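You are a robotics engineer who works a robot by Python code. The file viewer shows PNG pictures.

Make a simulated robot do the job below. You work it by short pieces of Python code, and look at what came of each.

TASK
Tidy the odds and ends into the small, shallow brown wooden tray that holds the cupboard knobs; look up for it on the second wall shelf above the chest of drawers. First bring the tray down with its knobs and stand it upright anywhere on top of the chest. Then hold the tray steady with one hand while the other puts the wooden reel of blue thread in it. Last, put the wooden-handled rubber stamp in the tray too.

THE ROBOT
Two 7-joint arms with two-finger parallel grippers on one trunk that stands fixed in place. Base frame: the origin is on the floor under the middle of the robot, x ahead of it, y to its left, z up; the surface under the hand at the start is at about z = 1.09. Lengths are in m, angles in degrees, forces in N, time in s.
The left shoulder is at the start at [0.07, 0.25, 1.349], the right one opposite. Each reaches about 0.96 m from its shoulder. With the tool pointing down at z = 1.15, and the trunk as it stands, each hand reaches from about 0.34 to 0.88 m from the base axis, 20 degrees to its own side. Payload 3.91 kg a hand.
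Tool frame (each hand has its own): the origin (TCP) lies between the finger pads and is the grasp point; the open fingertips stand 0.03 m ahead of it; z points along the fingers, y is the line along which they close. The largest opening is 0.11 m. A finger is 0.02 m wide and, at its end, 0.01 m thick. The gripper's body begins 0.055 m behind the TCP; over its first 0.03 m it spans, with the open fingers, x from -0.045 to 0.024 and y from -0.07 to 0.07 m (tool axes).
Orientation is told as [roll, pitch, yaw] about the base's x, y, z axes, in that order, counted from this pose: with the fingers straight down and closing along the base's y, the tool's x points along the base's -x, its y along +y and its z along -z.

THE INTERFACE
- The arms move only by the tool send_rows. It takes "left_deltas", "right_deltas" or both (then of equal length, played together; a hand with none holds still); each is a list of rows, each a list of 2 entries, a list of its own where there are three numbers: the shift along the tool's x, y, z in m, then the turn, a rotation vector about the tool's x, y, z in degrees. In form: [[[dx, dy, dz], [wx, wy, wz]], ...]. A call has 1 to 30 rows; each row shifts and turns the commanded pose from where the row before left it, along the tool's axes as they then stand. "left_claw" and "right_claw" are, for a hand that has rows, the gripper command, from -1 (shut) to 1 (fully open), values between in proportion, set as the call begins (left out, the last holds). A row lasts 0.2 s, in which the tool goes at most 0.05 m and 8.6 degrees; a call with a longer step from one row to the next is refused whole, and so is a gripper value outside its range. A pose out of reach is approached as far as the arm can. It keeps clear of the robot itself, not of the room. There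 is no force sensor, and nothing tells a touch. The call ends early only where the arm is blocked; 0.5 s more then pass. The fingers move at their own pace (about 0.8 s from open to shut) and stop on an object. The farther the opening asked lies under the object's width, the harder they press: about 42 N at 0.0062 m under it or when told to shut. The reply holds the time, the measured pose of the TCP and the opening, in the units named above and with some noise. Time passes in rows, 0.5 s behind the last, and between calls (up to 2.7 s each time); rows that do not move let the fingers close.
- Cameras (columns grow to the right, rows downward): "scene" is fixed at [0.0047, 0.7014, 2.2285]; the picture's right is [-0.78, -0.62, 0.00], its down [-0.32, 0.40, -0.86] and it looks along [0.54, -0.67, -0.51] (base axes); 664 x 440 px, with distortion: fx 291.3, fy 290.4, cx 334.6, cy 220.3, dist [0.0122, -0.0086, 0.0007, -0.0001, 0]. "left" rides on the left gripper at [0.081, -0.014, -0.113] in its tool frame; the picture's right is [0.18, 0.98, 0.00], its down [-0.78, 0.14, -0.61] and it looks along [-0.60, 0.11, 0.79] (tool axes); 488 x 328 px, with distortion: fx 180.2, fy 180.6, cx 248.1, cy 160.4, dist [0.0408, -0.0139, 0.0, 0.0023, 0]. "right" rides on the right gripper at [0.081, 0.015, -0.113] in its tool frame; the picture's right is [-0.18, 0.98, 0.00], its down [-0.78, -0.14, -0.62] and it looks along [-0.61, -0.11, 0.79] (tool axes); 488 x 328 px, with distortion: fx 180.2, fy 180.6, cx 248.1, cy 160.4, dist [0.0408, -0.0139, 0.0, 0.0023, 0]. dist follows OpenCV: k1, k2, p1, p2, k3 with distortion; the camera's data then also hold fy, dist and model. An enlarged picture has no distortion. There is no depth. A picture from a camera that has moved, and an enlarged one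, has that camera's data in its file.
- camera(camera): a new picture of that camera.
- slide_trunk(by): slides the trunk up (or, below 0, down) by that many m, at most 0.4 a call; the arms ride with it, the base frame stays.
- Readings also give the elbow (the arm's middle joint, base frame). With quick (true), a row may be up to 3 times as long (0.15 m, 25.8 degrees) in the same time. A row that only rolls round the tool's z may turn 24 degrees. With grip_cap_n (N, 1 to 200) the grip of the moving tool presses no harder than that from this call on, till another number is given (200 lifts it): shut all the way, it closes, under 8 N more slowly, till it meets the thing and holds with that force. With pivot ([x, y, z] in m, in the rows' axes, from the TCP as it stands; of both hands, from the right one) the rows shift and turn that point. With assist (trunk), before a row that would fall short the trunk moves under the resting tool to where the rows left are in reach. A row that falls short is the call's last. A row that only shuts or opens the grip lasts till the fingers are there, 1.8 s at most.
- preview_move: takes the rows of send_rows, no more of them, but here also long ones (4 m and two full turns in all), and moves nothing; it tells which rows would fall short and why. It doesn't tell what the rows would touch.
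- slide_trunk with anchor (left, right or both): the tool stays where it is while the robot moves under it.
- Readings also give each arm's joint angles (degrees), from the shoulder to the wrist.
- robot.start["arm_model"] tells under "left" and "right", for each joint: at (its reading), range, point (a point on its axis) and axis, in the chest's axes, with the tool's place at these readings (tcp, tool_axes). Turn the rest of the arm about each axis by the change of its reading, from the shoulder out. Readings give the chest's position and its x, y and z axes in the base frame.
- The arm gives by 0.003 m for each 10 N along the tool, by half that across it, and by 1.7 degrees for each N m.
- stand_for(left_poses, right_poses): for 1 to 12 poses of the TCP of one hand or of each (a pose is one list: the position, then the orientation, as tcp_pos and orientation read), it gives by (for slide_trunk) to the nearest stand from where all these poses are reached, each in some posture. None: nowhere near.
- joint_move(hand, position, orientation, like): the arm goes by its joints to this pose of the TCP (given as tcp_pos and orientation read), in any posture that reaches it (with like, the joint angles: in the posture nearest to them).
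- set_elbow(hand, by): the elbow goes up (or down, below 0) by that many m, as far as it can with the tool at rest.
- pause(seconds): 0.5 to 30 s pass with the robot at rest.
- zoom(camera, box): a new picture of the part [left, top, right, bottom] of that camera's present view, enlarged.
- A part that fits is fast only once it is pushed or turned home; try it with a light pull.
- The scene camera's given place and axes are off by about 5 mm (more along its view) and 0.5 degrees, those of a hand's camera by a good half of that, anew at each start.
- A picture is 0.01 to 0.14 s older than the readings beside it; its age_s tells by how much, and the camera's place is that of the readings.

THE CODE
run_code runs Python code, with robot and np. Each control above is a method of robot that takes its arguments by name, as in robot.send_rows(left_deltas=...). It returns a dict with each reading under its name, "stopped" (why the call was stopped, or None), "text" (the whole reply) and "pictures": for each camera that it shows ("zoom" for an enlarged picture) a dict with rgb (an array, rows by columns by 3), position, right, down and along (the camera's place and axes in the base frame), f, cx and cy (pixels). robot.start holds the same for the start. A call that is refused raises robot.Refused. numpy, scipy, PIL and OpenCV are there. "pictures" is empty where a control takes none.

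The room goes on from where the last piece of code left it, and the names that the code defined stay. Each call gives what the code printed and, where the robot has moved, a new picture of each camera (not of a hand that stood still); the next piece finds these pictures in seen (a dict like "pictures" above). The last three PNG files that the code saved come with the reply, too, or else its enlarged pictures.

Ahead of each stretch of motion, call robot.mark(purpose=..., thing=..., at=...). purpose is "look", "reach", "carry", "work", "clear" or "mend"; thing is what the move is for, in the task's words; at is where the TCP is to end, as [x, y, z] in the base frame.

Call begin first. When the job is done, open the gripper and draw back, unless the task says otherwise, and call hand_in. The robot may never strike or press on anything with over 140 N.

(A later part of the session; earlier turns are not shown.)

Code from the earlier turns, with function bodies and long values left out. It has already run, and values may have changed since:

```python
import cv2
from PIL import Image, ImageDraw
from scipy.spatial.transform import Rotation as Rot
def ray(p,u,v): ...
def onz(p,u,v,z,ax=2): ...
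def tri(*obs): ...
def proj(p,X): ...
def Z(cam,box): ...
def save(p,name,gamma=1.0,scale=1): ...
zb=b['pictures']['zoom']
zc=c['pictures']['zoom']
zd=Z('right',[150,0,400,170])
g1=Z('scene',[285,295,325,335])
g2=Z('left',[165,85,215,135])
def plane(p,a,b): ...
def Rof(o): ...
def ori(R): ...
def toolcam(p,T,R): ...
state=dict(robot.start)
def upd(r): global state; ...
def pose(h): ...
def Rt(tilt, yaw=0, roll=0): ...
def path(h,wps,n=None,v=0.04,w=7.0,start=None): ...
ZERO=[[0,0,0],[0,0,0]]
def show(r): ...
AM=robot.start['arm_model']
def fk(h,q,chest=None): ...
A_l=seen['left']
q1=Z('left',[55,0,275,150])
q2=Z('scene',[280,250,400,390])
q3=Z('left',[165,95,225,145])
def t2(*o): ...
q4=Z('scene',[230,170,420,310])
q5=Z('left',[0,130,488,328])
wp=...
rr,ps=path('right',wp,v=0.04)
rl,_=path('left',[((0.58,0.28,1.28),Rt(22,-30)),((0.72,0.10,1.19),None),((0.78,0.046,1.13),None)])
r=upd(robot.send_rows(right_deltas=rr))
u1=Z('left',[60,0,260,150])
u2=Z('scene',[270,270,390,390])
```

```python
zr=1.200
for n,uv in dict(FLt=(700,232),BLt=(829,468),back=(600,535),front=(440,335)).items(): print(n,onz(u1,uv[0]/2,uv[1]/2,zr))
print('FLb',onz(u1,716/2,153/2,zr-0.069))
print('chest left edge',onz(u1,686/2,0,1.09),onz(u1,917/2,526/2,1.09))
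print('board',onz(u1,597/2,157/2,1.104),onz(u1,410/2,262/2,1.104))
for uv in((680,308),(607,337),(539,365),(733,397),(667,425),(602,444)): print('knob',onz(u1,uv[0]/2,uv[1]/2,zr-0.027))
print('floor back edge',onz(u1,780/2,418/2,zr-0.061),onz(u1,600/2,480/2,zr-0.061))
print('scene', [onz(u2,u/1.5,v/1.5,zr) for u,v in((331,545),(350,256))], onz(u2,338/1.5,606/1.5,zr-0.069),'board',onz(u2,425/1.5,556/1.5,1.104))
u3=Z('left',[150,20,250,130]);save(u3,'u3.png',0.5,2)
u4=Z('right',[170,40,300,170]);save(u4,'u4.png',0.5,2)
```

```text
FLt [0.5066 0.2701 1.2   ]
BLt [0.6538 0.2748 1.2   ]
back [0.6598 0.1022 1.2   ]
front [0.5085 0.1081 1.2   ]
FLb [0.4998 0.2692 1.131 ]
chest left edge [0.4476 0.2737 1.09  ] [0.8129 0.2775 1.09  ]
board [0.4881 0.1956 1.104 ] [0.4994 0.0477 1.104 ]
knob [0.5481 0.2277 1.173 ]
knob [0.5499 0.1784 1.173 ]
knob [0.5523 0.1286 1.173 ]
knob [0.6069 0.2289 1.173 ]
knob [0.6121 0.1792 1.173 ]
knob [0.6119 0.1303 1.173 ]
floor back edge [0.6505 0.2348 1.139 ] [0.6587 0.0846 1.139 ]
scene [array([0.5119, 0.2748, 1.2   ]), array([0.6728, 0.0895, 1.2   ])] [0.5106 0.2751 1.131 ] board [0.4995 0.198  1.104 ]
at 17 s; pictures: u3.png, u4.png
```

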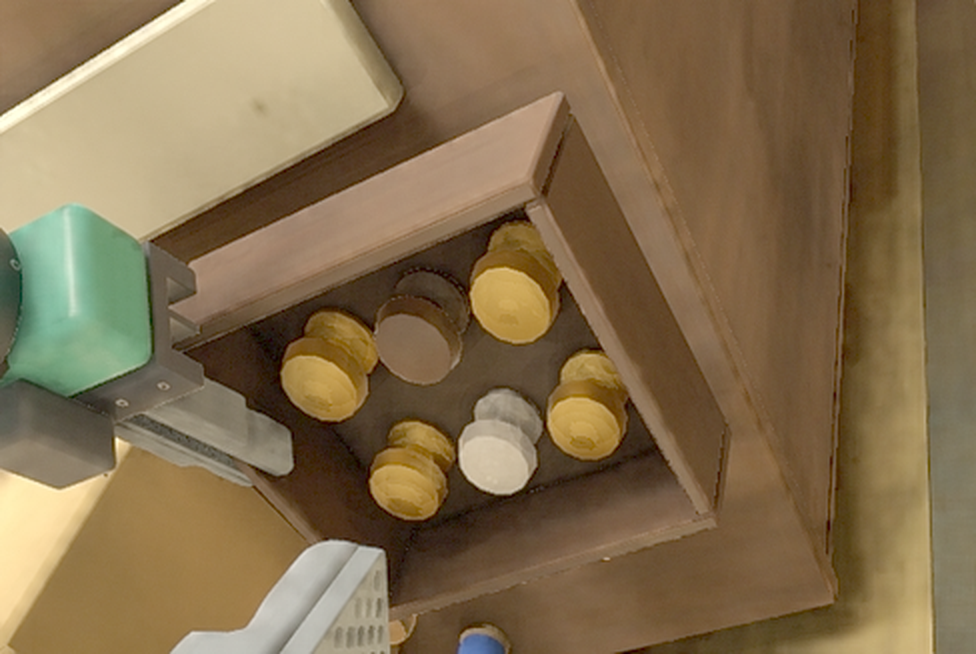

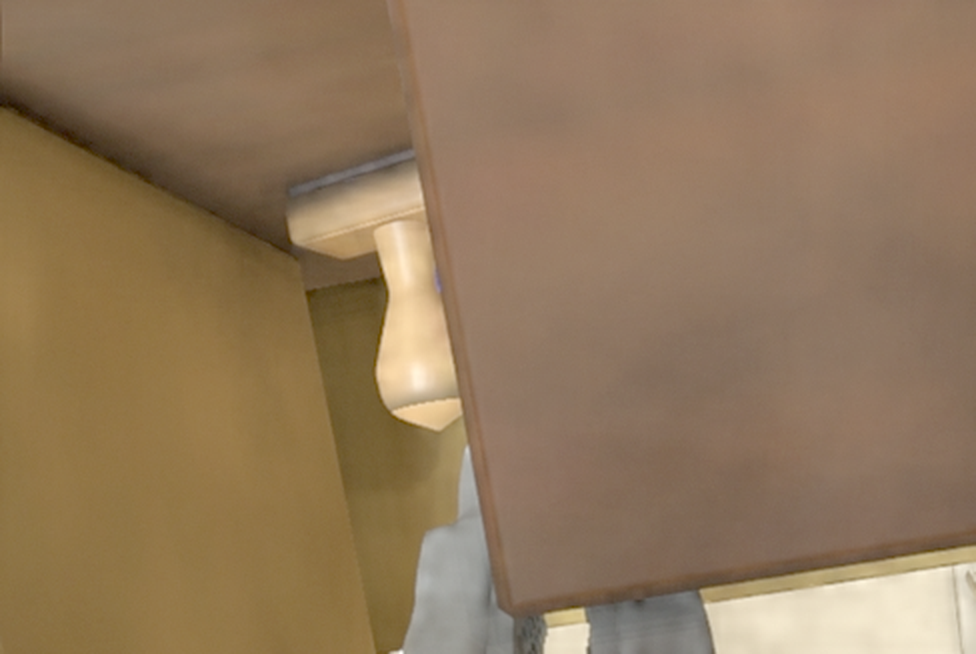

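```python
u5=Z('right',[60,10,160,80]);save(u5,'u5.png',0.5,1.5)
B_r=seen['right']
print(tri((B_r,103,41),(q1,197.5,187),(zc,238,130),(zd,263,74)))
print('stamp corner',tri((u4,289/2,243/2),(g2,175,92)),'bottom',onz(u4,290/2,191/2,0.688,0))
print('stamp top',tri((u4,440/2,431/2),(g2,205,147)))
```

```text
(array([ 0.5641, -0.0225,  1.0903]), [0.0014, 0.0028, 0.0022, 0.0048])
stamp corner (array([0.6897, 0.0132, 1.1045]), [0.0022, 0.0022]) bottom [0.688  0.0147 1.0909]
stamp top (array([0.6934, 0.0475, 1.1662]), [0.0021, 0.0021])
at 17 s; pictures: u5.png
```

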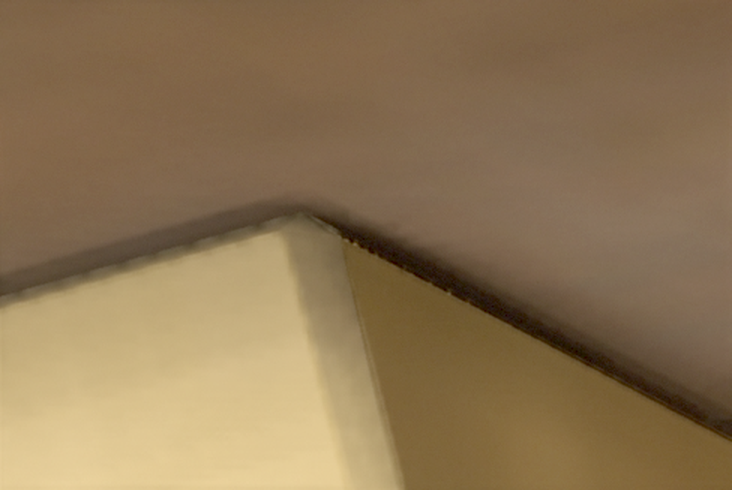

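```python
p,R=pose('right')
R2=Rot.from_euler('x',-0.7,degrees=True).as_matrix()@R
rr,ps=path('right',[((0.545,0.083,1.1588),R2)],n=5)
robot.mark(purpose='carry',thing='wooden tray with the cupboard knobs',at=[0.545,0.083,1.16])
r=upd(robot.send_rows(right_deltas=rr));show(r)
v1=Z('left',[130,10,250,130]);save(v1,'v1.png',0.5,2)
v2=Z('right',[0,0,488,200]);save(v2,'v2.png',0.5,2)
```

```text
time: 18.4
left_tcp_pos: [0.4674, 0.3917, 1.5121]
left_orientation: [-0.2, -18.0, -29.9]
left_width: 0.11
left_joint angles: [143.3, 78.3, -116.9, 119.5, -72.2, 89.3, -168.5]
left_elbow: [0.1364, 0.6383, 1.5788]
right_tcp_pos: [0.5469, 0.0828, 1.1595]
right_orientation: [0.4, -60.0, 1.1]
right_width: 0.0079
right_joint angles: [94.2, -9.5, -134.6, 102.9, -151.3, 83.1, -40.9]
right_elbow: [0.4638, -0.17, 1.5205]
right joints allow a turn about the tool's z of: [230.0, -60.0]
trunk travel left (down, up): [-0.934, 0.006]
chest position: [0.0063, 0.0034, 1.5049]
chest axes: [[1.0, 0.0, -0.0037], [0.0, 1.0, -0.0023], [0.0037, 0.0023, 1.0]]
at 18 s; pictures: scene, right, v1.png, v2.png
```

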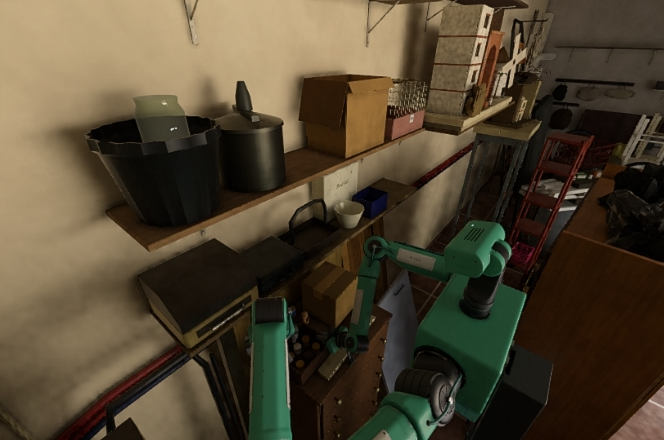

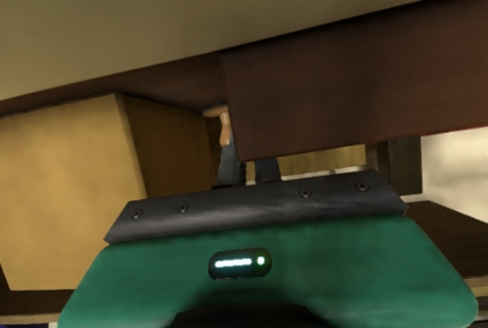

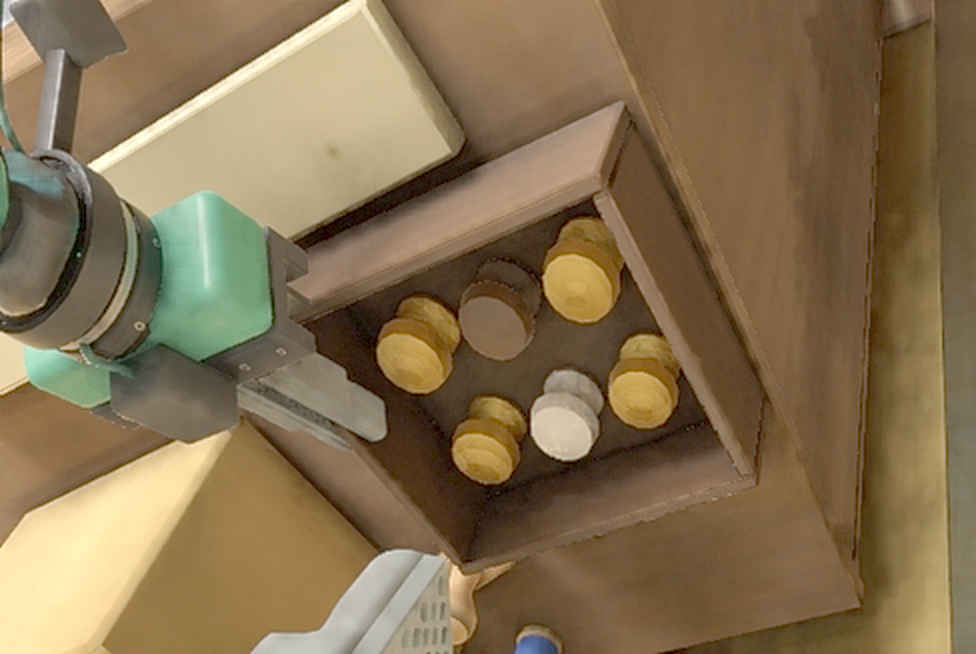

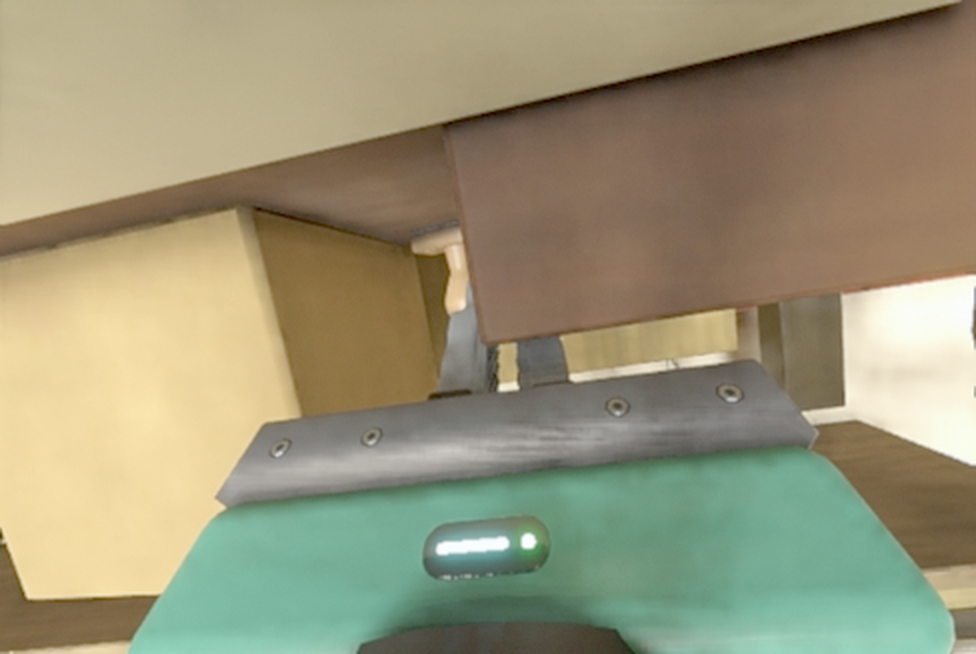

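```python
TLn,RLn=pose('left')
qL=toolcam(A_l,np.array([0.4674,0.3913,1.5114]),Rof([-0.2,-18.0,-29.8]))
def camat(q,T,R):
    p=dict(q);p['position']=T+R@q['position']
    for k in('right','down','along'):p[k]=R@q[k]
    return p
for T_,R_ in(((0.575,0.25,1.30),Rt(22,-30)),((0.62,0.19,1.30),Rt(22,-30)),((0.64,0.17,1.27),Rt(22,-30)),((0.62,0.18,1.28),Rt(24,-30))):
    c_=camat(qL,np.array(T_),R_)
    print(T_,c_['position'],{n:proj(c_,X).round() for n,X in dict(reel=(0.78,0.046,1.13),stamp=(0.694,0.048,1.16),k1=(0.55,0.225,1.133),k2=(0.55,0.125,1.133),k3=(0.61,0.125,1.133)).items()})
    print('  wrist',np.array(T_)-0.19*R_[:,2])
rl,_=path('left',[((0.61,0.19,1.28),Rt(24,-30)),((0.72,0.10,1.19),None),((0.78,0.046,1.135),None)])
print(robot.preview_move(left_deltas=rl)['text'])
```

```text
(0.575, 0.25, 1.3) [0.4662 0.2962 1.3735] {'reel': array([205., 151.]), 'stamp': array([181., 140.]), 'k1': array([230.,  24.]), 'k2': array([163.,  52.]), 'k3': array([190.,  89.])}
  wrist [0.5134 0.2856 1.4762]
(0.62, 0.19, 1.3) [0.5112 0.2362 1.3735] {'reel': array([218., 136.]), 'stamp': array([192., 120.]), 'k1': array([271., -62.]), 'k2': array([176., -10.]), 'k3': array([207.,  49.])}
  wrist [0.5584 0.2256 1.4762]
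(0.64, 0.17, 1.27) [0.5312 0.2162 1.3435] {'reel': array([219., 140.]), 'stamp': array([191., 123.]), 'k1': array([ 294., -110.]), 'k2': array([169., -36.]), 'k3': array([208.,  40.])}
  wrist [0.5784 0.2056 1.4462]
(0.62, 0.18, 1.28) [0.509  0.2275 1.3494] {'reel': array([221., 139.]), 'stamp': array([195., 124.]), 'k1': array([286., -72.]), 'k2': array([177., -13.]), 'k3': array([211.,  51.])}
  wrist [0.5531 0.2186 1.4536]
every row is in reach
at 18 s; pictures: scene
```

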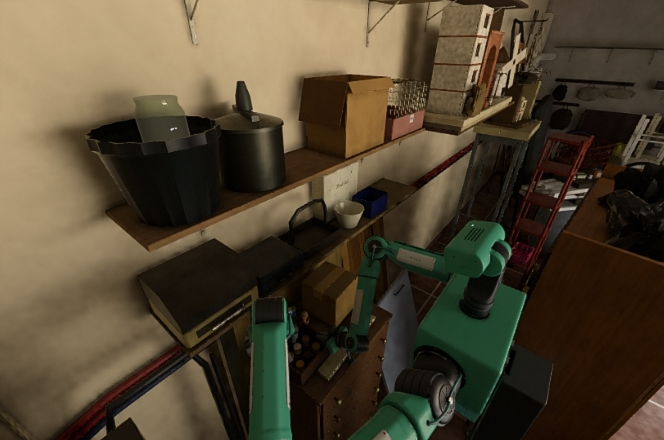

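```python
rl,_=path('left',[((0.57,0.22,1.29),Rt(24,-30))],v=0.042)
print(len(rl),robot.preview_move(left_deltas=rl)['text'])
robot.mark(purpose='reach',thing='wooden reel of blue thread',at=[0.57,0.22,1.29])
r=upd(robot.send_rows(left_deltas=rl,right_deltas=[ZERO]*len(rl),right_claw=-0.58));show(r)
w1=Z('left',[130,0,320,130]);save(w1,'w1.png',0.5,2.4)
w2=Z('left',[170,100,250,170]);save(w2,'w2.png',0.55,2)
```

```text
10 every row is in reach
time: 21.5
left_tcp_pos: [0.5692, 0.2199, 1.2888]
left_orientation: [-0.1, -23.8, -29.9]
left_width: 0.11
left_joint angles: [113.4, 51.4, -124.7, 118.5, -100.8, 49.9, -139.8]
left_elbow: [0.3149, 0.5519, 1.5927]
right_tcp_pos: [0.5445, 0.0829, 1.1602]
right_orientation: [-0.6, -60.0, 2.0]
right_width: 0.0226
right_joint angles: [94.9, -9.6, -134.3, 103.2, -150.6, 83.2, -41.6]
right_elbow: [0.4598, -0.1708, 1.5201]
left joints allow a turn about the tool's z of: [30.0, -310.0]
right joints allow a turn about the tool's z of: [230.0, -60.0]
trunk travel left (down, up): [-0.934, 0.006]
chest position: [0.0059, 0.0022, 1.4999]
chest axes: [[1.0, -0.0001, -0.0038], [0.0001, 1.0, -0.0017], [0.0038, 0.0017, 1.0]]
at 22 s; pictures: scene, right, left, w1.png, w2.png
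```

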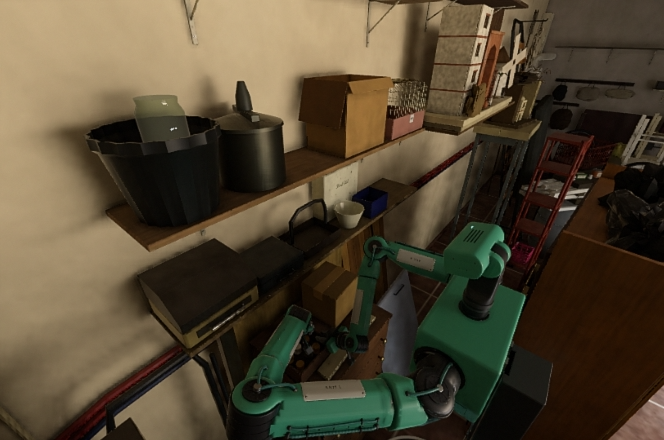

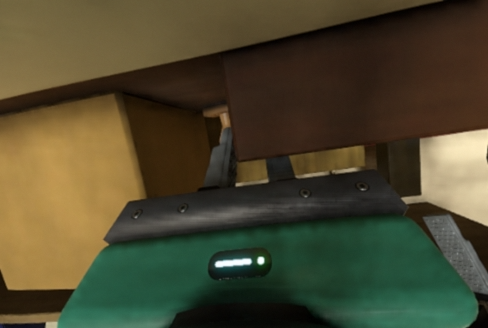

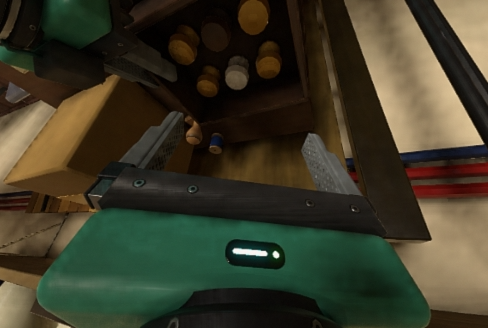

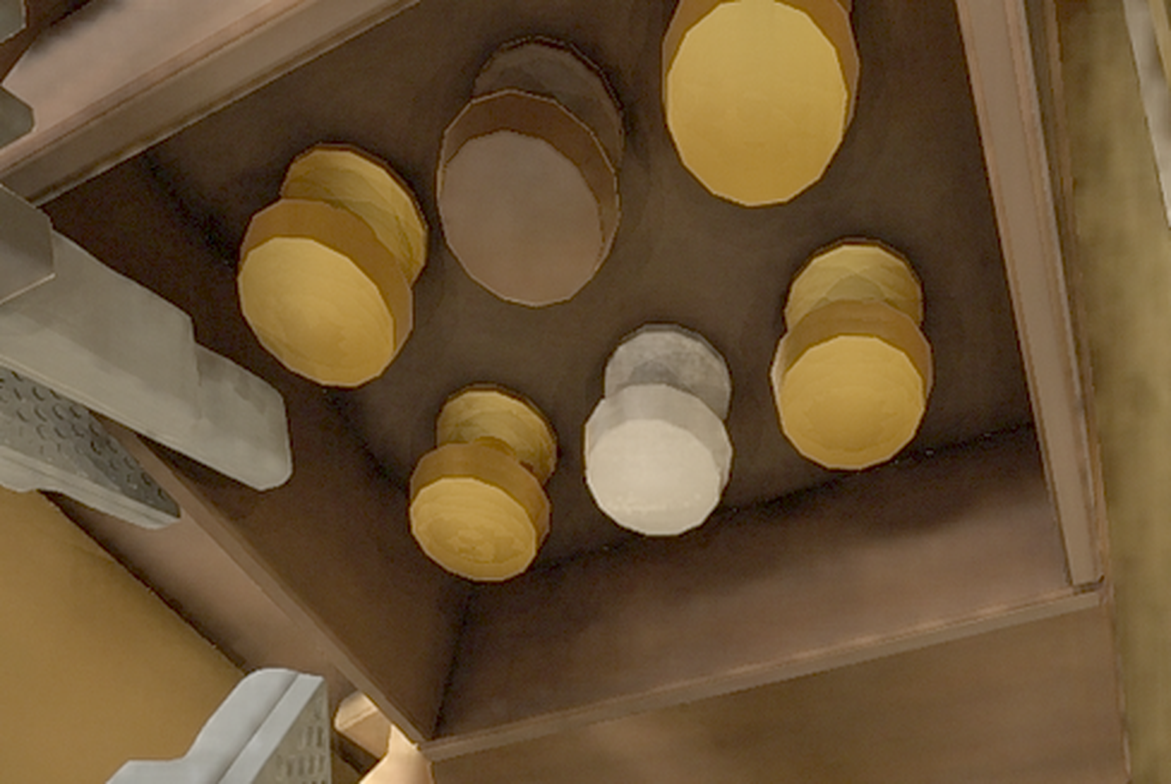

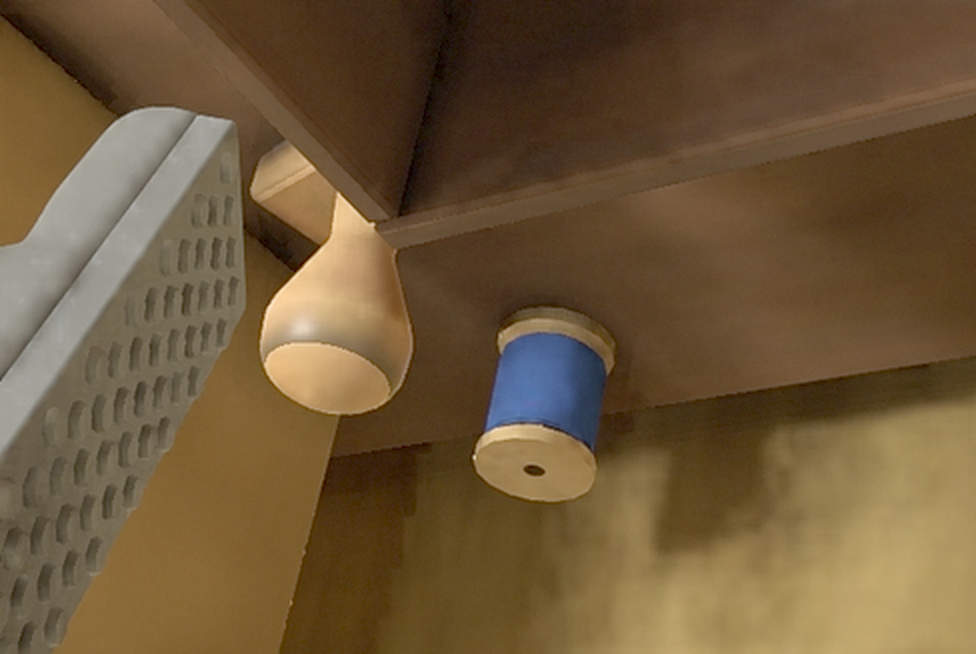

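```python
C_l=seen['left']
print('reel top',tri((w2,534/2,470/2),(q3,520/2,533/2),(g2,218,256)))
print('stamp top',tri((w2,327/2,379/2),(g2,205,147)))
kw={'A':((318,312),(413,362)),'B':((525,218),(495,328)),'C':((755,101),(579,291)),'D':((475,529),(483,460)),'E':((652,477),(562,434)),'F':((851,402),(640,401))}
for k,(a_,b_) in kw.items(): print(k,tri((w1,a_[0]/2.4,a_[1]/2.4),(v1,b_[0]/2,b_[1]/2)))
print('BL rim',tri((w1,1101/2.4,601/2.4),(v1,756/2,484/2)),'BR rim',tri((w1,432/2.4,760/2.4),(v1,465/2,574/2)))
def ortho(p,z,x0,x1,y0,y1,res=0.0002,name='ortho.png',g=0.5):
    xs=np.arange(x1,x0,-res);ys=np.arange(y1,y0,-res)
    X,Y=np.meshgrid(xs,ys,indexing='ij');P=np.stack([X,Y,np.full_like(X,z)],-1)-p['position']
    u=p['cx']+p['f']*(P@p['right'])/(P@p['along']);v=p['cy']+p['f']*(P@p['down'])/(P@p['along'])
    im=cv2.remap(p['rgb'],u.astype(np.float32),v.astype(np.float32),cv2.INTER_CUBIC)
    im=Image.fromarray((255*(im/255.)**g).astype(np.uint8));d=ImageDraw.Draw(im)
    for x in np.arange(np.ceil(x0*100)/100,x1,0.01):
        d.line([(0,(x1-x)/res),(12,(x1-x)/res)],fill='cyan');d.text((14,(x1-x)/res-5),'%.2f'%x,fill='cyan')
        for y in np.arange(np.ceil(y0*100)/100,y1,0.01):
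            a,b=(y1-y)/res,(x1-x)/res;d.ellipse([a-1,b-1,a+1,b+1],fill='cyan')
    for y in np.arange(np.ceil(y0*100)/100,y1,0.01): d.text(((y1-y)/res-10,2),'%.2f'%y,fill='cyan')
    im.save(name)
ortho(w1,1.132,0.50,0.67,0.07,0.28,name='or1.png')
for uv in((474,460),(597,470)): print('flange',onz(w2,uv[0]/2,uv[1]/2,1.132))
for uv in((261,340),(413,350)): print('bulb',onz(w2,uv[0]/2,uv[1]/2,1.153))
```

```text
reel top (array([0.7793, 0.0449, 1.1325]), [0.0014, 0.0004, 0.0012])
stamp top (array([0.6946, 0.0479, 1.162 ]), [0.0011, 0.0011])
A (array([0.6017, 0.0504, 1.0207]), [0.0001, 0.0001])
B (array([0.5594, 0.1664, 1.1163]), [0.0004, 0.0004])
C (array([0.553 , 0.2196, 1.123 ]), [0.0011, 0.0011])
D (array([0.622 , 0.1161, 1.119 ]), [0.0001, 0.0001])
E (array([0.6212, 0.168 , 1.1192]), [0.0001, 0.0001])
F (array([0.613 , 0.2213, 1.1253]), [0.0003, 0.0003])
BL rim (array([0.6604, 0.2692, 1.1526]), [0.0001, 0.0001]) BR rim (array([0.664 , 0.0842, 1.1567]), [0.0006, 0.0006])
flange [0.7709 0.03   1.132 ]
flange [0.7832 0.0597 1.132 ]
bulb [0.6879 0.032  1.153 ]
bulb [0.6996 0.0628 1.153 ]
at 22 s; pictures: or1.png
```

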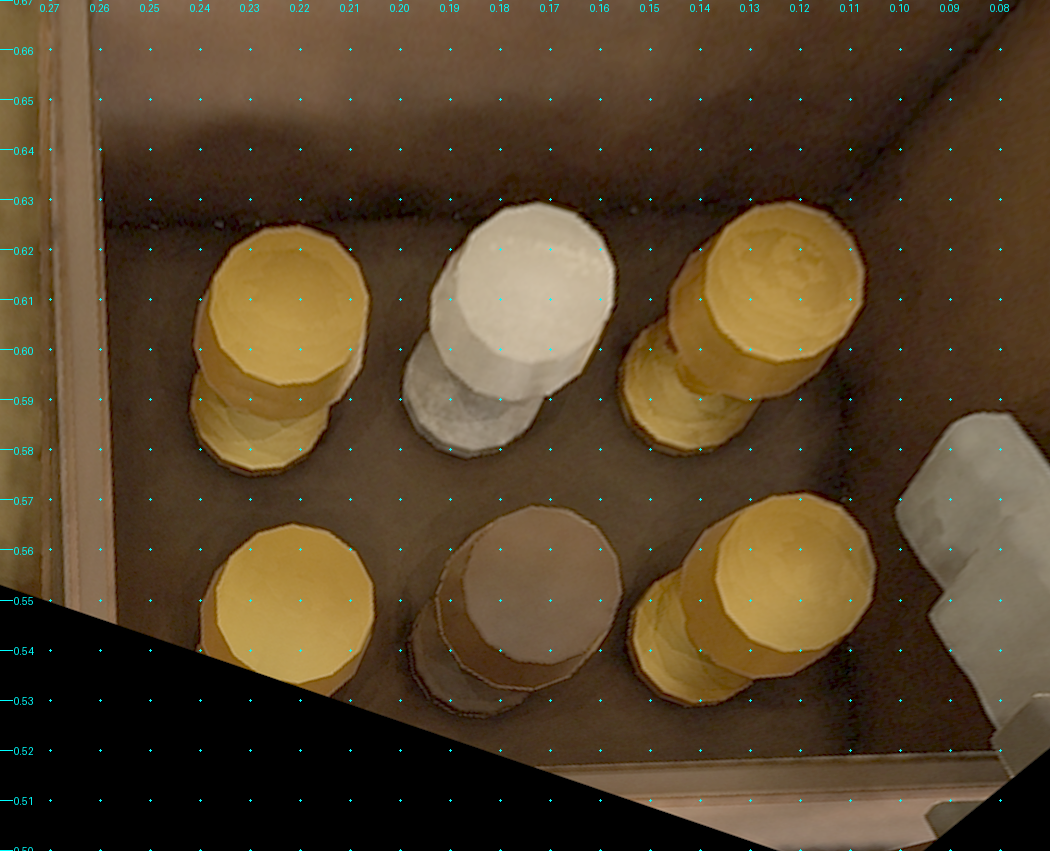

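```python
from scipy.spatial import cKDTree
def boxpts(x,y,z,d=0.004):
    g=[np.linspace(a,b,max(2,int(round((b-a)/d))+1)) for a,b in(x,y,z)]
    P=np.stack(np.meshgrid(*g,indexing='ij'),-1);m=np.zeros(P.shape[:3],bool)
    m[[0,-1]]=1;m[:,[0,-1]]=1;m[:,:,[0,-1]]=1
    return P[m]
def sph(c,r,n=500):
    v=np.random.RandomState(0).randn(n,3);return np.array(c)+r*v/np.linalg.norm(v,axis=1)[:,None]
def grip(h,w):
    s=-1 if h=='left' else 1
    parts=dict(f1=np.r_[boxpts((-.01,.01),(w/2,w/2+.01),(0.005,.03)),boxpts((-.011,.011),(w/2,w/2+.015),(-.055,.005))],
      f2=np.r_[boxpts((-.01,.01),(-w/2-.01,-w/2),(0.005,.03)),boxpts((-.011,.011),(-w/2-.015,-w/2),(-.055,.005))],
      body=boxpts((-.024,.024),(-.055,.055),(-.10,-.055)),motor=boxpts((-.045,-.024),(-.016,.016),(-.11,-.057)),
      flange=boxpts((-.033,.033),(-.033,.033),(-.15,-.10)),wrist=sph((0,0,-.19),.058),
      cam=np.r_[sph((.085,s*.015,-.118),.026),boxpts((.03,.08),(s*.012-.008,s*.012+.008),(-.135,-.115))])
    return parts
def placed(h,w,T,R): return {k:v@R.T+np.array(T) for k,v in grip(h,w).items()}
def mind(A,B):
    best=(9,)
    for kb,b in B.items():
        t=cKDTree(b)
        for ka,a in A.items():
            d=t.query(a)[0].min()
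            if d<best[0]: best=(round(float(d),4),ka,kb)
    return best
TRn,RRn=pose('right');RG=placed('right',0.008,TRn,RRn)
for hole in((0.579,0.198),(0.582,0.149)):
    for yaw in(0,-10,-20,-30,-45,-60,-70):
        R=Rt(22,yaw);T_=np.array([*hole,1.1445])-0.023*R[:,2]
        rl,_=path('left',[(T_+[0,0,0.06],R),(T_,R)])
        print(hole,yaw,mind(placed('left',0.045,T_,R),RG),robot.preview_move(left_deltas=rl)['text'][:150])
```

```text
(0.579, 0.198) 0 (0.0194, 'body', 'body') every row is in reach
(0.579, 0.198) -10 (0.0189, 'body', 'body') every row is in reach
(0.579, 0.198) -20 (0.0266, 'body', 'body') every row is in reach
(0.579, 0.198) -30 (0.0342, 'body', 'body') every row is in reach
(0.579, 0.198) -45 (0.0418, 'body', 'body') every row is in reach
(0.579, 0.198) -60 (0.0477, 'body', 'body') left hand would fall short: row 6 (row 6: joint 7 at its end (1 is at the shoulder); short by 0.028 m and 7.0 degrees; another posture of the arm reac
(0.579, 0.198) -70 (0.0545, 'body', 'body') left hand would fall short: row 5, 6, 7 (row 5: joint 7 at its end (1 is at the shoulder); short by 0.004 m and 4.0 degrees; another posture of the ar
(0.582, 0.149) 0 (0.0007, 'cam', 'flange') every row is in reach
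(0.582, 0.149) -10 (0.0049, 'cam', 'body') every row is in reach
(0.582, 0.149) -20 (0.0065, 'body', 'body') every row is in reach
(0.582, 0.149) -30 (0.0028, 'body', 'body') every row is in reach
(0.582, 0.149) -45 (0.0066, 'body', 'body') every row is in reach
(0.582, 0.149) -60 (0.0178, 'body', 'body') left hand would fall short: row 6 (row 6: joint 7 at its end (1 is at the shoulder); short by 0.013 m and 3.0 degrees; another posture of the arm reac
(0.582, 0.149) -70 (0.0234, 'body', 'body') left hand would fall short: row 6, 7 (row 6: joint 7 at its end (1 is at the shoulder); short by 0.014 m and 6.0 degrees; another posture of the arm r
at 22 s; pictures: scene
```

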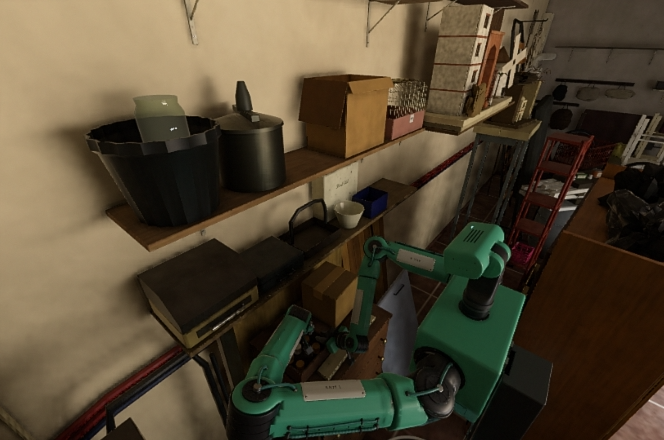

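```python
x1=Z('right',[0,190,150,328]);save(x1,'x1.png',0.45,2)
x2=Z('right',[340,150,488,328]);save(x2,'x2.png',0.45,2)
```

```text
at 22 s; pictures: x1.png, x2.png
```

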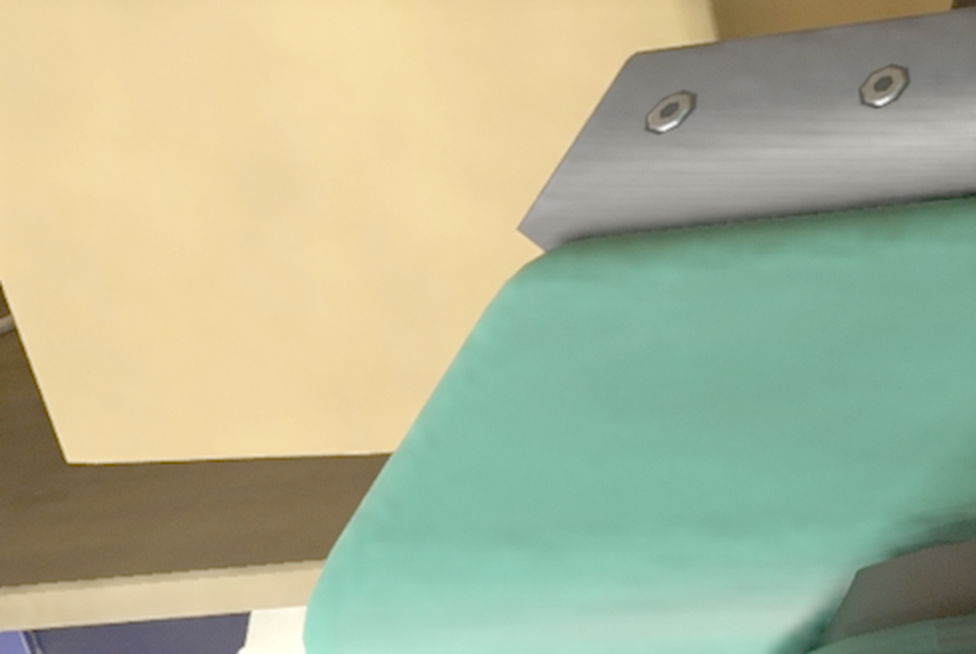

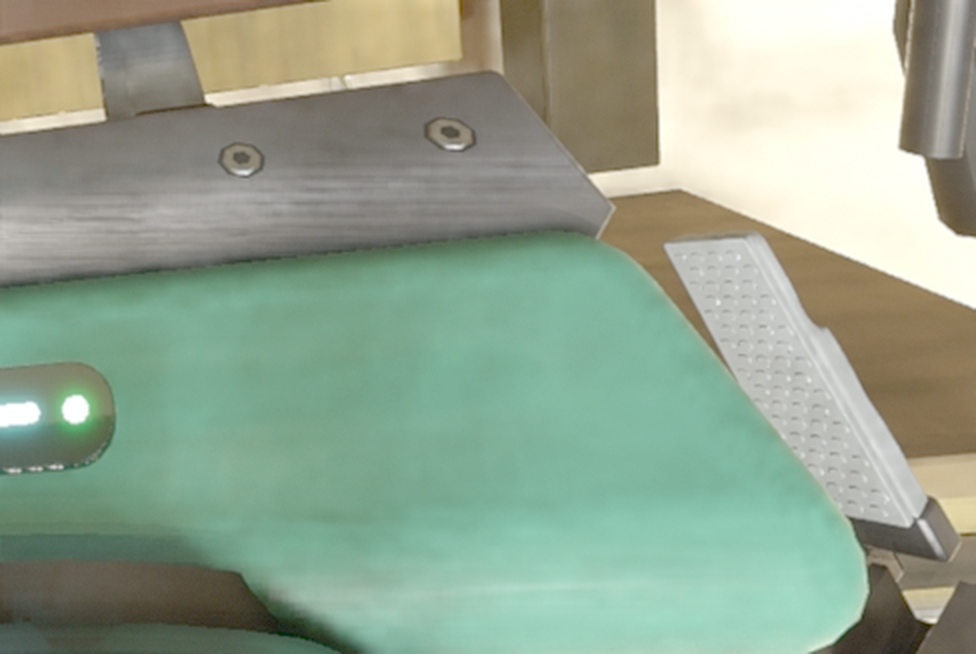

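```python
Pa=plane(x1,(0,588/2),(320/2,561/2));Pb=plane(q4,(604/2,588/2),(1030/2,291/2))
for y in(-0.3,0,0.2): print('edge bottom',np.linalg.solve(np.array([Pa[0],Pb[0],[0,1,0]]),[Pa[1],Pb[1],y]))
print(onz(x2,940/2,456/2,0.681,0))
def dbox(P,c,half,yaw=0):
    Q=(P-np.array(c))@Rot.from_euler('z',yaw,degrees=True).as_matrix();q=np.abs(Q)-np.array(half)
    return (np.linalg.norm(np.maximum(q,0),axis=1)+np.minimum(q.max(1),0)).min()
def dcyl(P,c,r,z0,z1):
    q=np.c_[np.linalg.norm(P[:,:2]-np.array(c),axis=1)-r,np.abs(P[:,2]-(z0+z1)/2)-(z1-z0)/2]
    return (np.linalg.norm(np.maximum(q,0),axis=1)+np.minimum(q.max(1),0)).min()
ENV=dict(shelf=lambda P:dbox(P,(0.81,0,1.50),(0.13,0.55,0.075)),
 carton=lambda P:dbox(P,(0.68,-0.113,1.18),(0.108,0.101,0.096),4),
 back=lambda P:dbox(P,(0.6555,0.175,1.125),(0.004,0.094,0.035),1.5),
 front=lambda P:dbox(P,(0.511,0.172,1.125),(0.004,0.094,0.035),1.5),
 leftw=lambda P:dbox(P,(0.581,0.2645,1.125),(0.076,0.004,0.035),1.5),
 rightw=lambda P:dbox(P,(0.585,0.084,1.125),(0.076,0.004,0.035),1.5),
 stamp=lambda P:min(dcyl(P,(0.6946,0.048),0.017,1.09,1.164),dbox(P,(0.694,0.048,1.10),(0.015,0.033,0.01),16)),
 reel=lambda P:dcyl(P,(0.7793,0.045),0.016,1.09,1.1325))
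def check(h,ps,w,skip=(),load=None):
    out={}
    for i,(p,R) in enumerate(ps):
        parts=placed(h,w,p,R)
        if load is not None: parts['load']=load@R.T+p
        for n,f in ENV.items():
            if n in skip: continue
            for k,P in parts.items():
                d=f(P)
                if n not in out or d<out[n][0]: out[n]=(round(float(d),4),k,i)
    print(out)
Rg=Rt(24,-35);contact=np.array([0.7793,0.045,1.130])
Tg=contact-0.021*Rg[:,2]+0.002*Rg[:,0];print(Tg)
wp=[((0.66,0.16,1.218),Rt(26,-33)),((0.735,0.105,1.183),Rt(25,-35)),(Tg-0.027*Rg[:,2],Rg)]
rl,ps=path('left',wp,v=0.036);print(len(rl));check('left',ps,0.056)
check('left',[(Tg,Rg)],0.056)
print(robot.preview_move(left_deltas=rl)['text'])
```

```text
edge bottom [ 0.686  -0.3     1.4144]
edge bottom [0.6921 0.     1.4193]
edge bottom [0.6961 0.2    1.4226]
[0.681  0.4162 1.4066]
[0.7708 0.0509 1.1484]
10
{'shelf': (0.0119, 'wrist', 7), 'carton': (0.0202, 'f2', 10), 'back': (0.0196, 'f2', 6), 'front': (0.0973, 'f2', 2), 'leftw': (0.0699, 'f1', 3), 'rightw': (0.0236, 'f2', 6), 'stamp': (0.0081, 'f2', 8), 'reel': (0.0187, 'f1', 10)}
{'shelf': (0.0452, 'wrist', 0), 'carton': (0.0133, 'f2', 0), 'back': (0.036, 'cam', 0), 'front': (0.1294, 'cam', 0), 'leftw': (0.1378, 'cam', 0), 'rightw': (0.0392, 'cam', 0), 'stamp': (0.0227, 'f2', 0), 'reel': (0.012, 'f1', 0)}
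every row is in reach
at 22 s; pictures: scene
```

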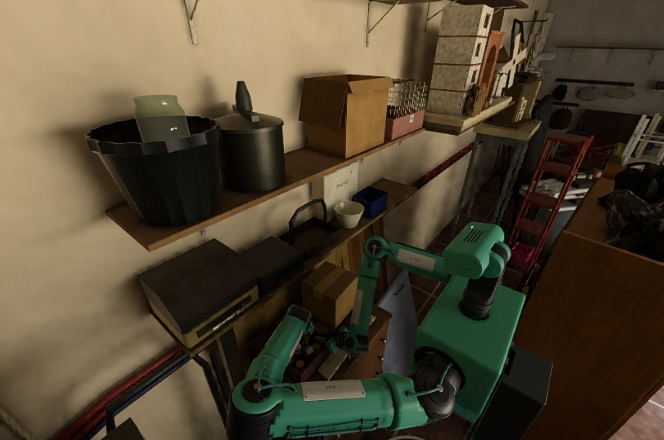

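```python
from scipy.optimize import least_squares
ENV['shelf']=lambda P:dbox(P,(0.811,0,1.51),(0.13,0.55,0.10))
def ik(h,T_,R,q0,ez=None,chest=None):
    lo,hi=np.array(AM[h]['range']).T
    def f(q):
        p,Rq,pts=fk(h,q,chest)
        e=np.r_[(p-T_)*100,Rot.from_matrix(Rq@R.T).as_rotvec()*30,(q-q0)*1e-3]
        return np.r_[e,(pts[3][2]-ez)*10] if ez is not None else e
    s=least_squares(f,np.clip(q0,lo+.01,hi-.01),bounds=(lo,hi));return s.x,np.linalg.norm(s.fun[:6]),fk(h,s.x,chest)[2]
def fore(pts):
    S=pts[3]+(pts[5]-pts[3])*np.linspace(0,1,40)[:,None];return ENV['shelf'](S)
q0=np.array(state['left_joint angles']);Tn,Rn=pose('left')
for cz in(1.5,1.35):
  ch=[0.006,0.002,cz]
  for nm,(T_,R) in dict(now=(Tn,Rn),grasp=(Tg,Rg),lift=(Tg+[-0.02,0.03,0.02],Rg),put=(np.array([0.57,0.198,1.158]),Rt(24,-5))).items():
    for ez in np.array([0.05,-0.05,-0.15,-0.22])+cz:
        q,e,pts=ik('left',T_,R,q0,ez,ch);print(cz,nm,q.round(),round(e,2),'elbow',pts[3].round(3),'fore-axis to shelf',round(fore(pts),3))
```

```text
1.5 now [ 104.   54. -113.  118. -103.   57. -142.] 0.0 elbow [0.315 0.566 1.55 ] fore-axis to shelf 0.178
1.5 now [  77.   56.  -81.  118. -109.   72. -147.] 0.0 elbow [0.306 0.572 1.45 ] fore-axis to shelf 0.178
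1.5 now [  54.   50.  -51.  118. -117.   87. -154.] 0.0 elbow [0.298 0.546 1.35 ] fore-axis to shelf 0.178
1.5 now [  42.   41.  -34.  118. -124.   99. -160.] 0.0 elbow [0.293 0.503 1.28 ] fore-axis to shelf 0.178
1.5 grasp [  99.    5. -143.   63.  -55.   28. -172.] 0.02 elbow [0.469 0.273 1.543] fore-axis to shelf 0.047
1.5 grasp [  84.   15. -108.   63.  -93.   46. -163.] 0.0 elbow [0.459 0.339 1.45 ] fore-axis to shelf 0.066
1.5 grasp [  67.   16.  -75.   63. -118.   63. -169.] 0.0 elbow [0.432 0.341 1.35 ] fore-axis to shelf 0.085
1.5 grasp [  62.   14.  -65.   63. -125.   68. -172.] 0.12 elbow [0.421 0.331 1.322] fore-axis to shelf 0.088
1.5 lift [  99.   14. -135.   71.  -72.   31. -163.] 0.0 elbow [0.461 0.332 1.55 ] fore-axis to shelf 0.046
1.5 lift [  83.   22. -103.   71.  -99.   50. -161.] 0.0 elbow [0.446 0.385 1.45 ] fore-axis to shelf 0.059
1.5 lift [  66.   22.  -73.   71. -119.   66. -167.] 0.0 elbow [0.42  0.381 1.35 ] fore-axis to shelf 0.068
1.5 lift [  59.   19.  -59.   72. -128.   73. -172.] 0.07 elbow [0.405 0.363 1.307] fore-axis to shelf 0.068
1.5 put [ 101.   38. -132.  113. -126.   49.  -92.] 0.0 elbow [0.392 0.486 1.55 ] fore-axis to shelf 0.204
1.5 put [  81.   46. -106.  113. -129.   64. -105.] 0.0 elbow [0.357 0.528 1.45 ] fore-axis to shelf 0.204
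1.5 put [  58.   47.  -77.  113. -135.   77. -118.] 0.0 elbow [0.317 0.53  1.35 ] fore-axis to shelf 0.204
1.5 put [  43.   42.  -58.  113. -141.   85. -127.] 0.0 elbow [0.287 0.508 1.28 ] fore-axis to shelf 0.204
1.35 now [ 102.   55.  -86.  115.  -91.   79. -148.] 0.0 elbow [0.311 0.569 1.4  ] fore-axis to shelf 0.178
1.35 now [  77.   50.  -55.  115. -100.   96. -150.] 0.0 elbow [0.337 0.547 1.3  ] fore-axis to shelf 0.178
1.35 now [  60.   36.  -30.  115. -113.  114. -156.] 0.0 elbow [0.364 0.48  1.2  ] fore-axis to shelf 0.178
1.35 now [  59.   36.  -29.  115. -113.  115. -156.] 0.1 elbow [0.364 0.478 1.197] fore-axis to shelf 0.178
1.35 grasp [  98.   18. -110.   69.  -83.   54. -163.] 0.0 elbow [0.455 0.355 1.4  ] fore-axis to shelf 0.076
1.35 grasp [  82.   19.  -81.   69. -106.   71. -165.] 0.0 elbow [0.453 0.363 1.3  ] fore-axis to shelf 0.088
1.35 grasp [  68.   13.  -53.   70. -127.   85. -172.] 0.02 elbow [0.439 0.326 1.21 ] fore-axis to shelf 0.088
1.35 grasp [  67.   13.  -52.   70. -128.   86. -172.] 0.18 elbow [0.438 0.324 1.207] fore-axis to shelf 0.088
1.35 lift [  99.   24. -105.   77.  -87.   57. -161.] 0.0 elbow [0.441 0.396 1.4  ] fore-axis to shelf 0.065
1.35 lift [  82.   24.  -78.   77. -106.   74. -163.] 0.0 elbow [0.441 0.398 1.3  ] fore-axis to shelf 0.068
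1.35 lift [  65.   16.  -48.   77. -127.   90. -172.] 0.0 elbow [0.43  0.351 1.201] fore-axis to shelf 0.068
1.35 lift [  65.   16.  -47.   77. -128.   91. -172.] 0.14 elbow [0.428 0.348 1.196] fore-axis to shelf 0.068
1.35 put [ 102.   48. -107.  119. -110.   70. -109.] 0.0 elbow [0.347 0.538 1.4  ] fore-axis to shelf 0.204
1.35 put [  79.   49.  -80.  119. -117.   85. -116.] 0.0 elbow [0.343 0.542 1.3  ] fore-axis to shelf 0.204
1.35 put [  58.   43.  -54.  119. -126.   99. -124.] 0.0 elbow [0.335 0.513 1.2  ] fore-axis to shelf 0.204
1.35 put [  47.   35.  -39.  119. -135.  109. -133.] 0.0 elbow [0.327 0.468 1.13 ] fore-axis to shelf 0.204
at 22 s; pictures: none, as the robot has not moved
```

```python
qr=np.array(state['right_joint angles'])
for ez in(1.5,1.42,1.35,1.28):
    q,e,pts=ik('right',TRn,RRn,qr,ez,[0.006,0.002,1.34]);print(q.round(),round(e,2),pts[3].round(3),round(ENV['carton'](pts[3][None]),3))
```

```text
[ 115.   -5. -125.  113. -135.   80.  -47.] 0.0 [ 0.435 -0.194  1.5  ] 0.265
[ 103.    2. -114.  113. -143.   90.  -59.] 0.0 [ 0.464 -0.242  1.42 ] 0.186
[  92.    5. -105.  113. -151.   97.  -69.] 0.0 [ 0.471 -0.267  1.35 ] 0.139
[  82.    7.  -96.  113. -159.  101.  -80.] 0.0 [ 0.466 -0.28   1.28 ] 0.128
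at 22 s; pictures: none, as the robot has not moved
```

```python
robot.mark(purpose='reach',thing='wooden reel of blue thread',at=[0.57,0.22,1.29])
r=upd(robot.slide_trunk(by=-0.16,anchor='both'));show(r)
```

```text
time: 24.4
left_tcp_pos: [0.5697, 0.2216, 1.2903]
left_orientation: [0.3, -23.9, -29.9]
left_width: 0.11
left_joint angles: [128.4, 52.1, -117.3, 115.5, -80.1, 63.5, -149.7]
left_elbow: [0.2766, 0.5568, 1.4926]
right_tcp_pos: [0.5455, 0.0838, 1.1602]
right_orientation: [-0.6, -60.2, 2.0]
right_width: 0.0226
right_joint angles: [112.0, -3.0, -121.4, 113.5, -137.1, 83.2, -50.7]
right_elbow: [0.4441, -0.2126, 1.4786]
trunk travel left (down, up): [-0.774, 0.166]
chest position: [0.0066, 0.0019, 1.3388]
chest axes: [[1.0, 0.0, -0.0038], [0.0, 1.0, -0.0016], [0.0038, 0.0016, 1.0]]
at 24 s; pictures: scene
```

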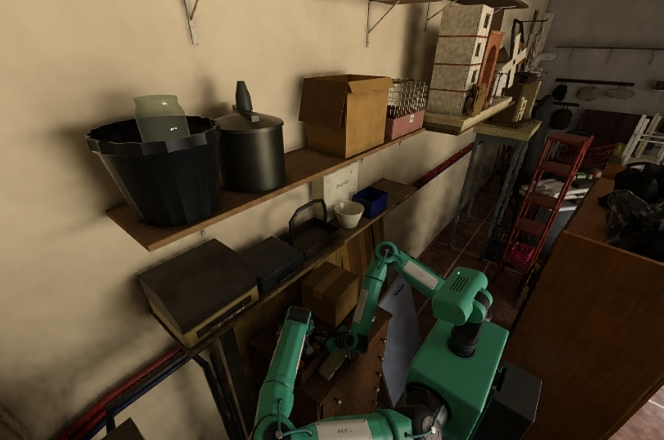

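```python
def sim(h,ps,q,chest=None):
    q=np.array(q,float);out=[]
    for p,R in ps:
        for _ in range(4):
            a,A,pts=fk(h,q,chest);e=np.r_[p-a,Rot.from_matrix(R@A.T).as_rotvec()];J=np.zeros((6,7))
            for i in range(7):
                d=q.copy();d[i]+=0.01;b,B,_=fk(h,d,chest);J[:,i]=np.r_[b-a,Rot.from_matrix(B@A.T).as_rotvec()]/0.01
            q=q+np.linalg.pinv(J)@e
        out.append((q.copy(),fk(h,q,chest)[2]))
    return out
_,pp=path('left',[((0.57,0.22,1.29),Rt(24,-30))],start=(np.array([0.4674,0.3917,1.5121]),Rt(18,-30)))
o=sim('left',pp,[143.3,78.3,-116.9,119.5,-72.2,89.3,-168.5],[0.006,0.002,1.5]);print('test',o[-1][0].round(),o[-1][1][3])
Rg=Rt(26,-35);Tg=contact-0.021*Rg[:,2]+0.002*Rg[:,0];print(Tg)
wp=[((0.655,0.175,1.215),Rt(32,-33)),((0.735,0.115,1.176),Rt(30,-35)),(Tg-0.022*Rg[:,2],Rg)]
rl,ps=path('left',wp,v=0.034);print(len(rl));check('left',ps,0.056)
for (q,pts),(p,_) in zip(sim('left',ps,state['left_joint angles']),ps): print(p,q.round(),pts[3].round(3),round(fore(pts),3))
print(robot.preview_move(left_deltas=rl)['text'])
```

```text
test [ 114.   51. -126.  118. -100.   49. -140.] [0.3191 0.5508 1.5981]
[0.7703 0.0513 1.148 ]
11
{'shelf': (0.0136, 'wrist', 11), 'carton': (0.0192, 'f2', 11), 'back': (0.0124, 'f2', 6), 'front': (0.0815, 'cam', 6), 'leftw': (0.0608, 'f1', 4), 'rightw': (0.0307, 'f2', 7), 'stamp': (0.009, 'f2', 9), 'reel': (0.0139, 'f2', 10)}
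[0.5697 0.2216 1.2903] [ 128.   52. -117.  115.  -80.   64. -150.] [0.283 0.556 1.492] 0.179
[0.575  0.2193 1.2844] [ 127.   52. -118.  115.  -81.   62. -150.] [0.286 0.555 1.489] 0.175
[0.5912 0.2116 1.2674] [ 125.   51. -118.  114.  -84.   58. -150.] [0.297 0.55  1.482] 0.165
[0.6136 0.1998 1.2463] [ 121.   49. -119.  112.  -88.   53. -149.] [0.314 0.541 1.474] 0.148
[0.637  0.1862 1.2274] [ 118.   46. -119.  108.  -90.   49. -149.] [0.333 0.527 1.466] 0.13
[0.6614 0.1711 1.2111] [ 115.   42. -119.  104.  -90.   46. -151.] [0.354 0.509 1.46 ] 0.111
[0.6868 0.1554 1.1972] [ 112.   39. -118.   98.  -89.   45. -153.] [0.375 0.487 1.452] 0.092
[0.712  0.1378 1.1852] [ 110.   34. -117.   92.  -87.   45. -156.] [0.396 0.463 1.444] 0.079
[0.7345 0.1156 1.1762] [ 107.   30. -116.   86.  -84.   46. -159.] [0.415 0.434 1.436] 0.074
[0.751  0.0876 1.1706] [ 106.   25. -115.   80.  -82.   48. -160.] [0.432 0.402 1.43 ] 0.069
[0.7599 0.0647 1.1682] [ 105.   21. -115.   75.  -80.   50. -161.] [0.443 0.375 1.426] 0.065
[0.7624 0.0568 1.1678] [ 104.   19. -114.   74.  -79.   51. -162.] [0.446 0.366 1.425] 0.063
every row is in reach
at 24 s; pictures: scene
```

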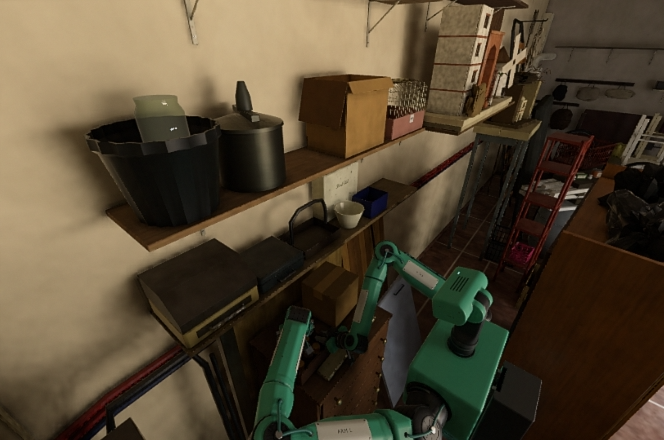

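```python
Rg=Rt(27,-35);Tg=contact-0.021*Rg[:,2]+0.002*Rg[:,0];print(Tg)
wp=[((0.655,0.178,1.217),Rt(33,-33)),((0.741,0.118,1.175),Rt(31,-35)),(Tg-0.019*Rg[:,2],Rg)]
rl,ps=path('left',wp,v=0.034);print(len(rl));check('left',ps,0.052)
print([round(fore(pts),3) for q,pts in sim('left',ps,state['left_joint angles'])])
robot.mark(purpose='reach',thing='wooden reel of blue thread',at=list(ps[-1][0]))
r=upd(robot.send_rows(left_deltas=rl,right_deltas=[ZERO]*len(rl),right_claw=-1,left_claw=-0.055));show(r)
y1=Z('left',[150,50,350,190]);save(y1,'y1.png',0.55,2)
```

```text
[0.77   0.0515 1.1478]
11
{'shelf': (0.0171, 'wrist', 8), 'carton': (0.0201, 'f2', 11), 'back': (0.0185, 'f2', 6), 'front': (0.0818, 'cam', 6), 'leftw': (0.0621, 'f1', 4), 'rightw': (0.0383, 'f2', 6), 'stamp': (0.0139, 'f2', 9), 'reel': (0.0098, 'f2', 10)}
[np.float64(0.179), np.float64(0.175), np.float64(0.165), np.float64(0.148), np.float64(0.13), np.float64(0.11), np.float64(0.091), np.float64(0.078), np.float64(0.075), np.float64(0.072), np.float64(0.069), np.float64(0.068)]
time: 27.8
left_tcp_pos: [0.7655, 0.0546, 1.1613]
left_orientation: [-0.3, -27.2, -35.0]
left_width: 0.0518
left_joint angles: [104.1, 19.7, -114.5, 75.2, -80.5, 49.0, -160.6]
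left_elbow: [0.4432, 0.3693, 1.4248]
right_tcp_pos: [0.5447, 0.0829, 1.1599]
right_orientation: [-0.4, -60.1, 1.8]
right_width: 0.0075
right_joint angles: [112.1, -3.1, -121.2, 113.7, -137.0, 83.4, -50.6]
right_elbow: [0.4401, -0.2123, 1.4801]
left joints allow a turn about the tool's z of: [10.0, -350.0]
right joints allow a turn about the tool's z of: [250.0, -80.0]
trunk travel left (down, up): [-0.774, 0.166]
chest position: [0.0065, 0.0015, 1.3382]
chest axes: [[1.0, -0.0002, -0.0045], [0.0002, 1.0, -0.0004], [0.0045, 0.0004, 1.0]]
at 28 s; pictures: scene, right, left, y1.png
```

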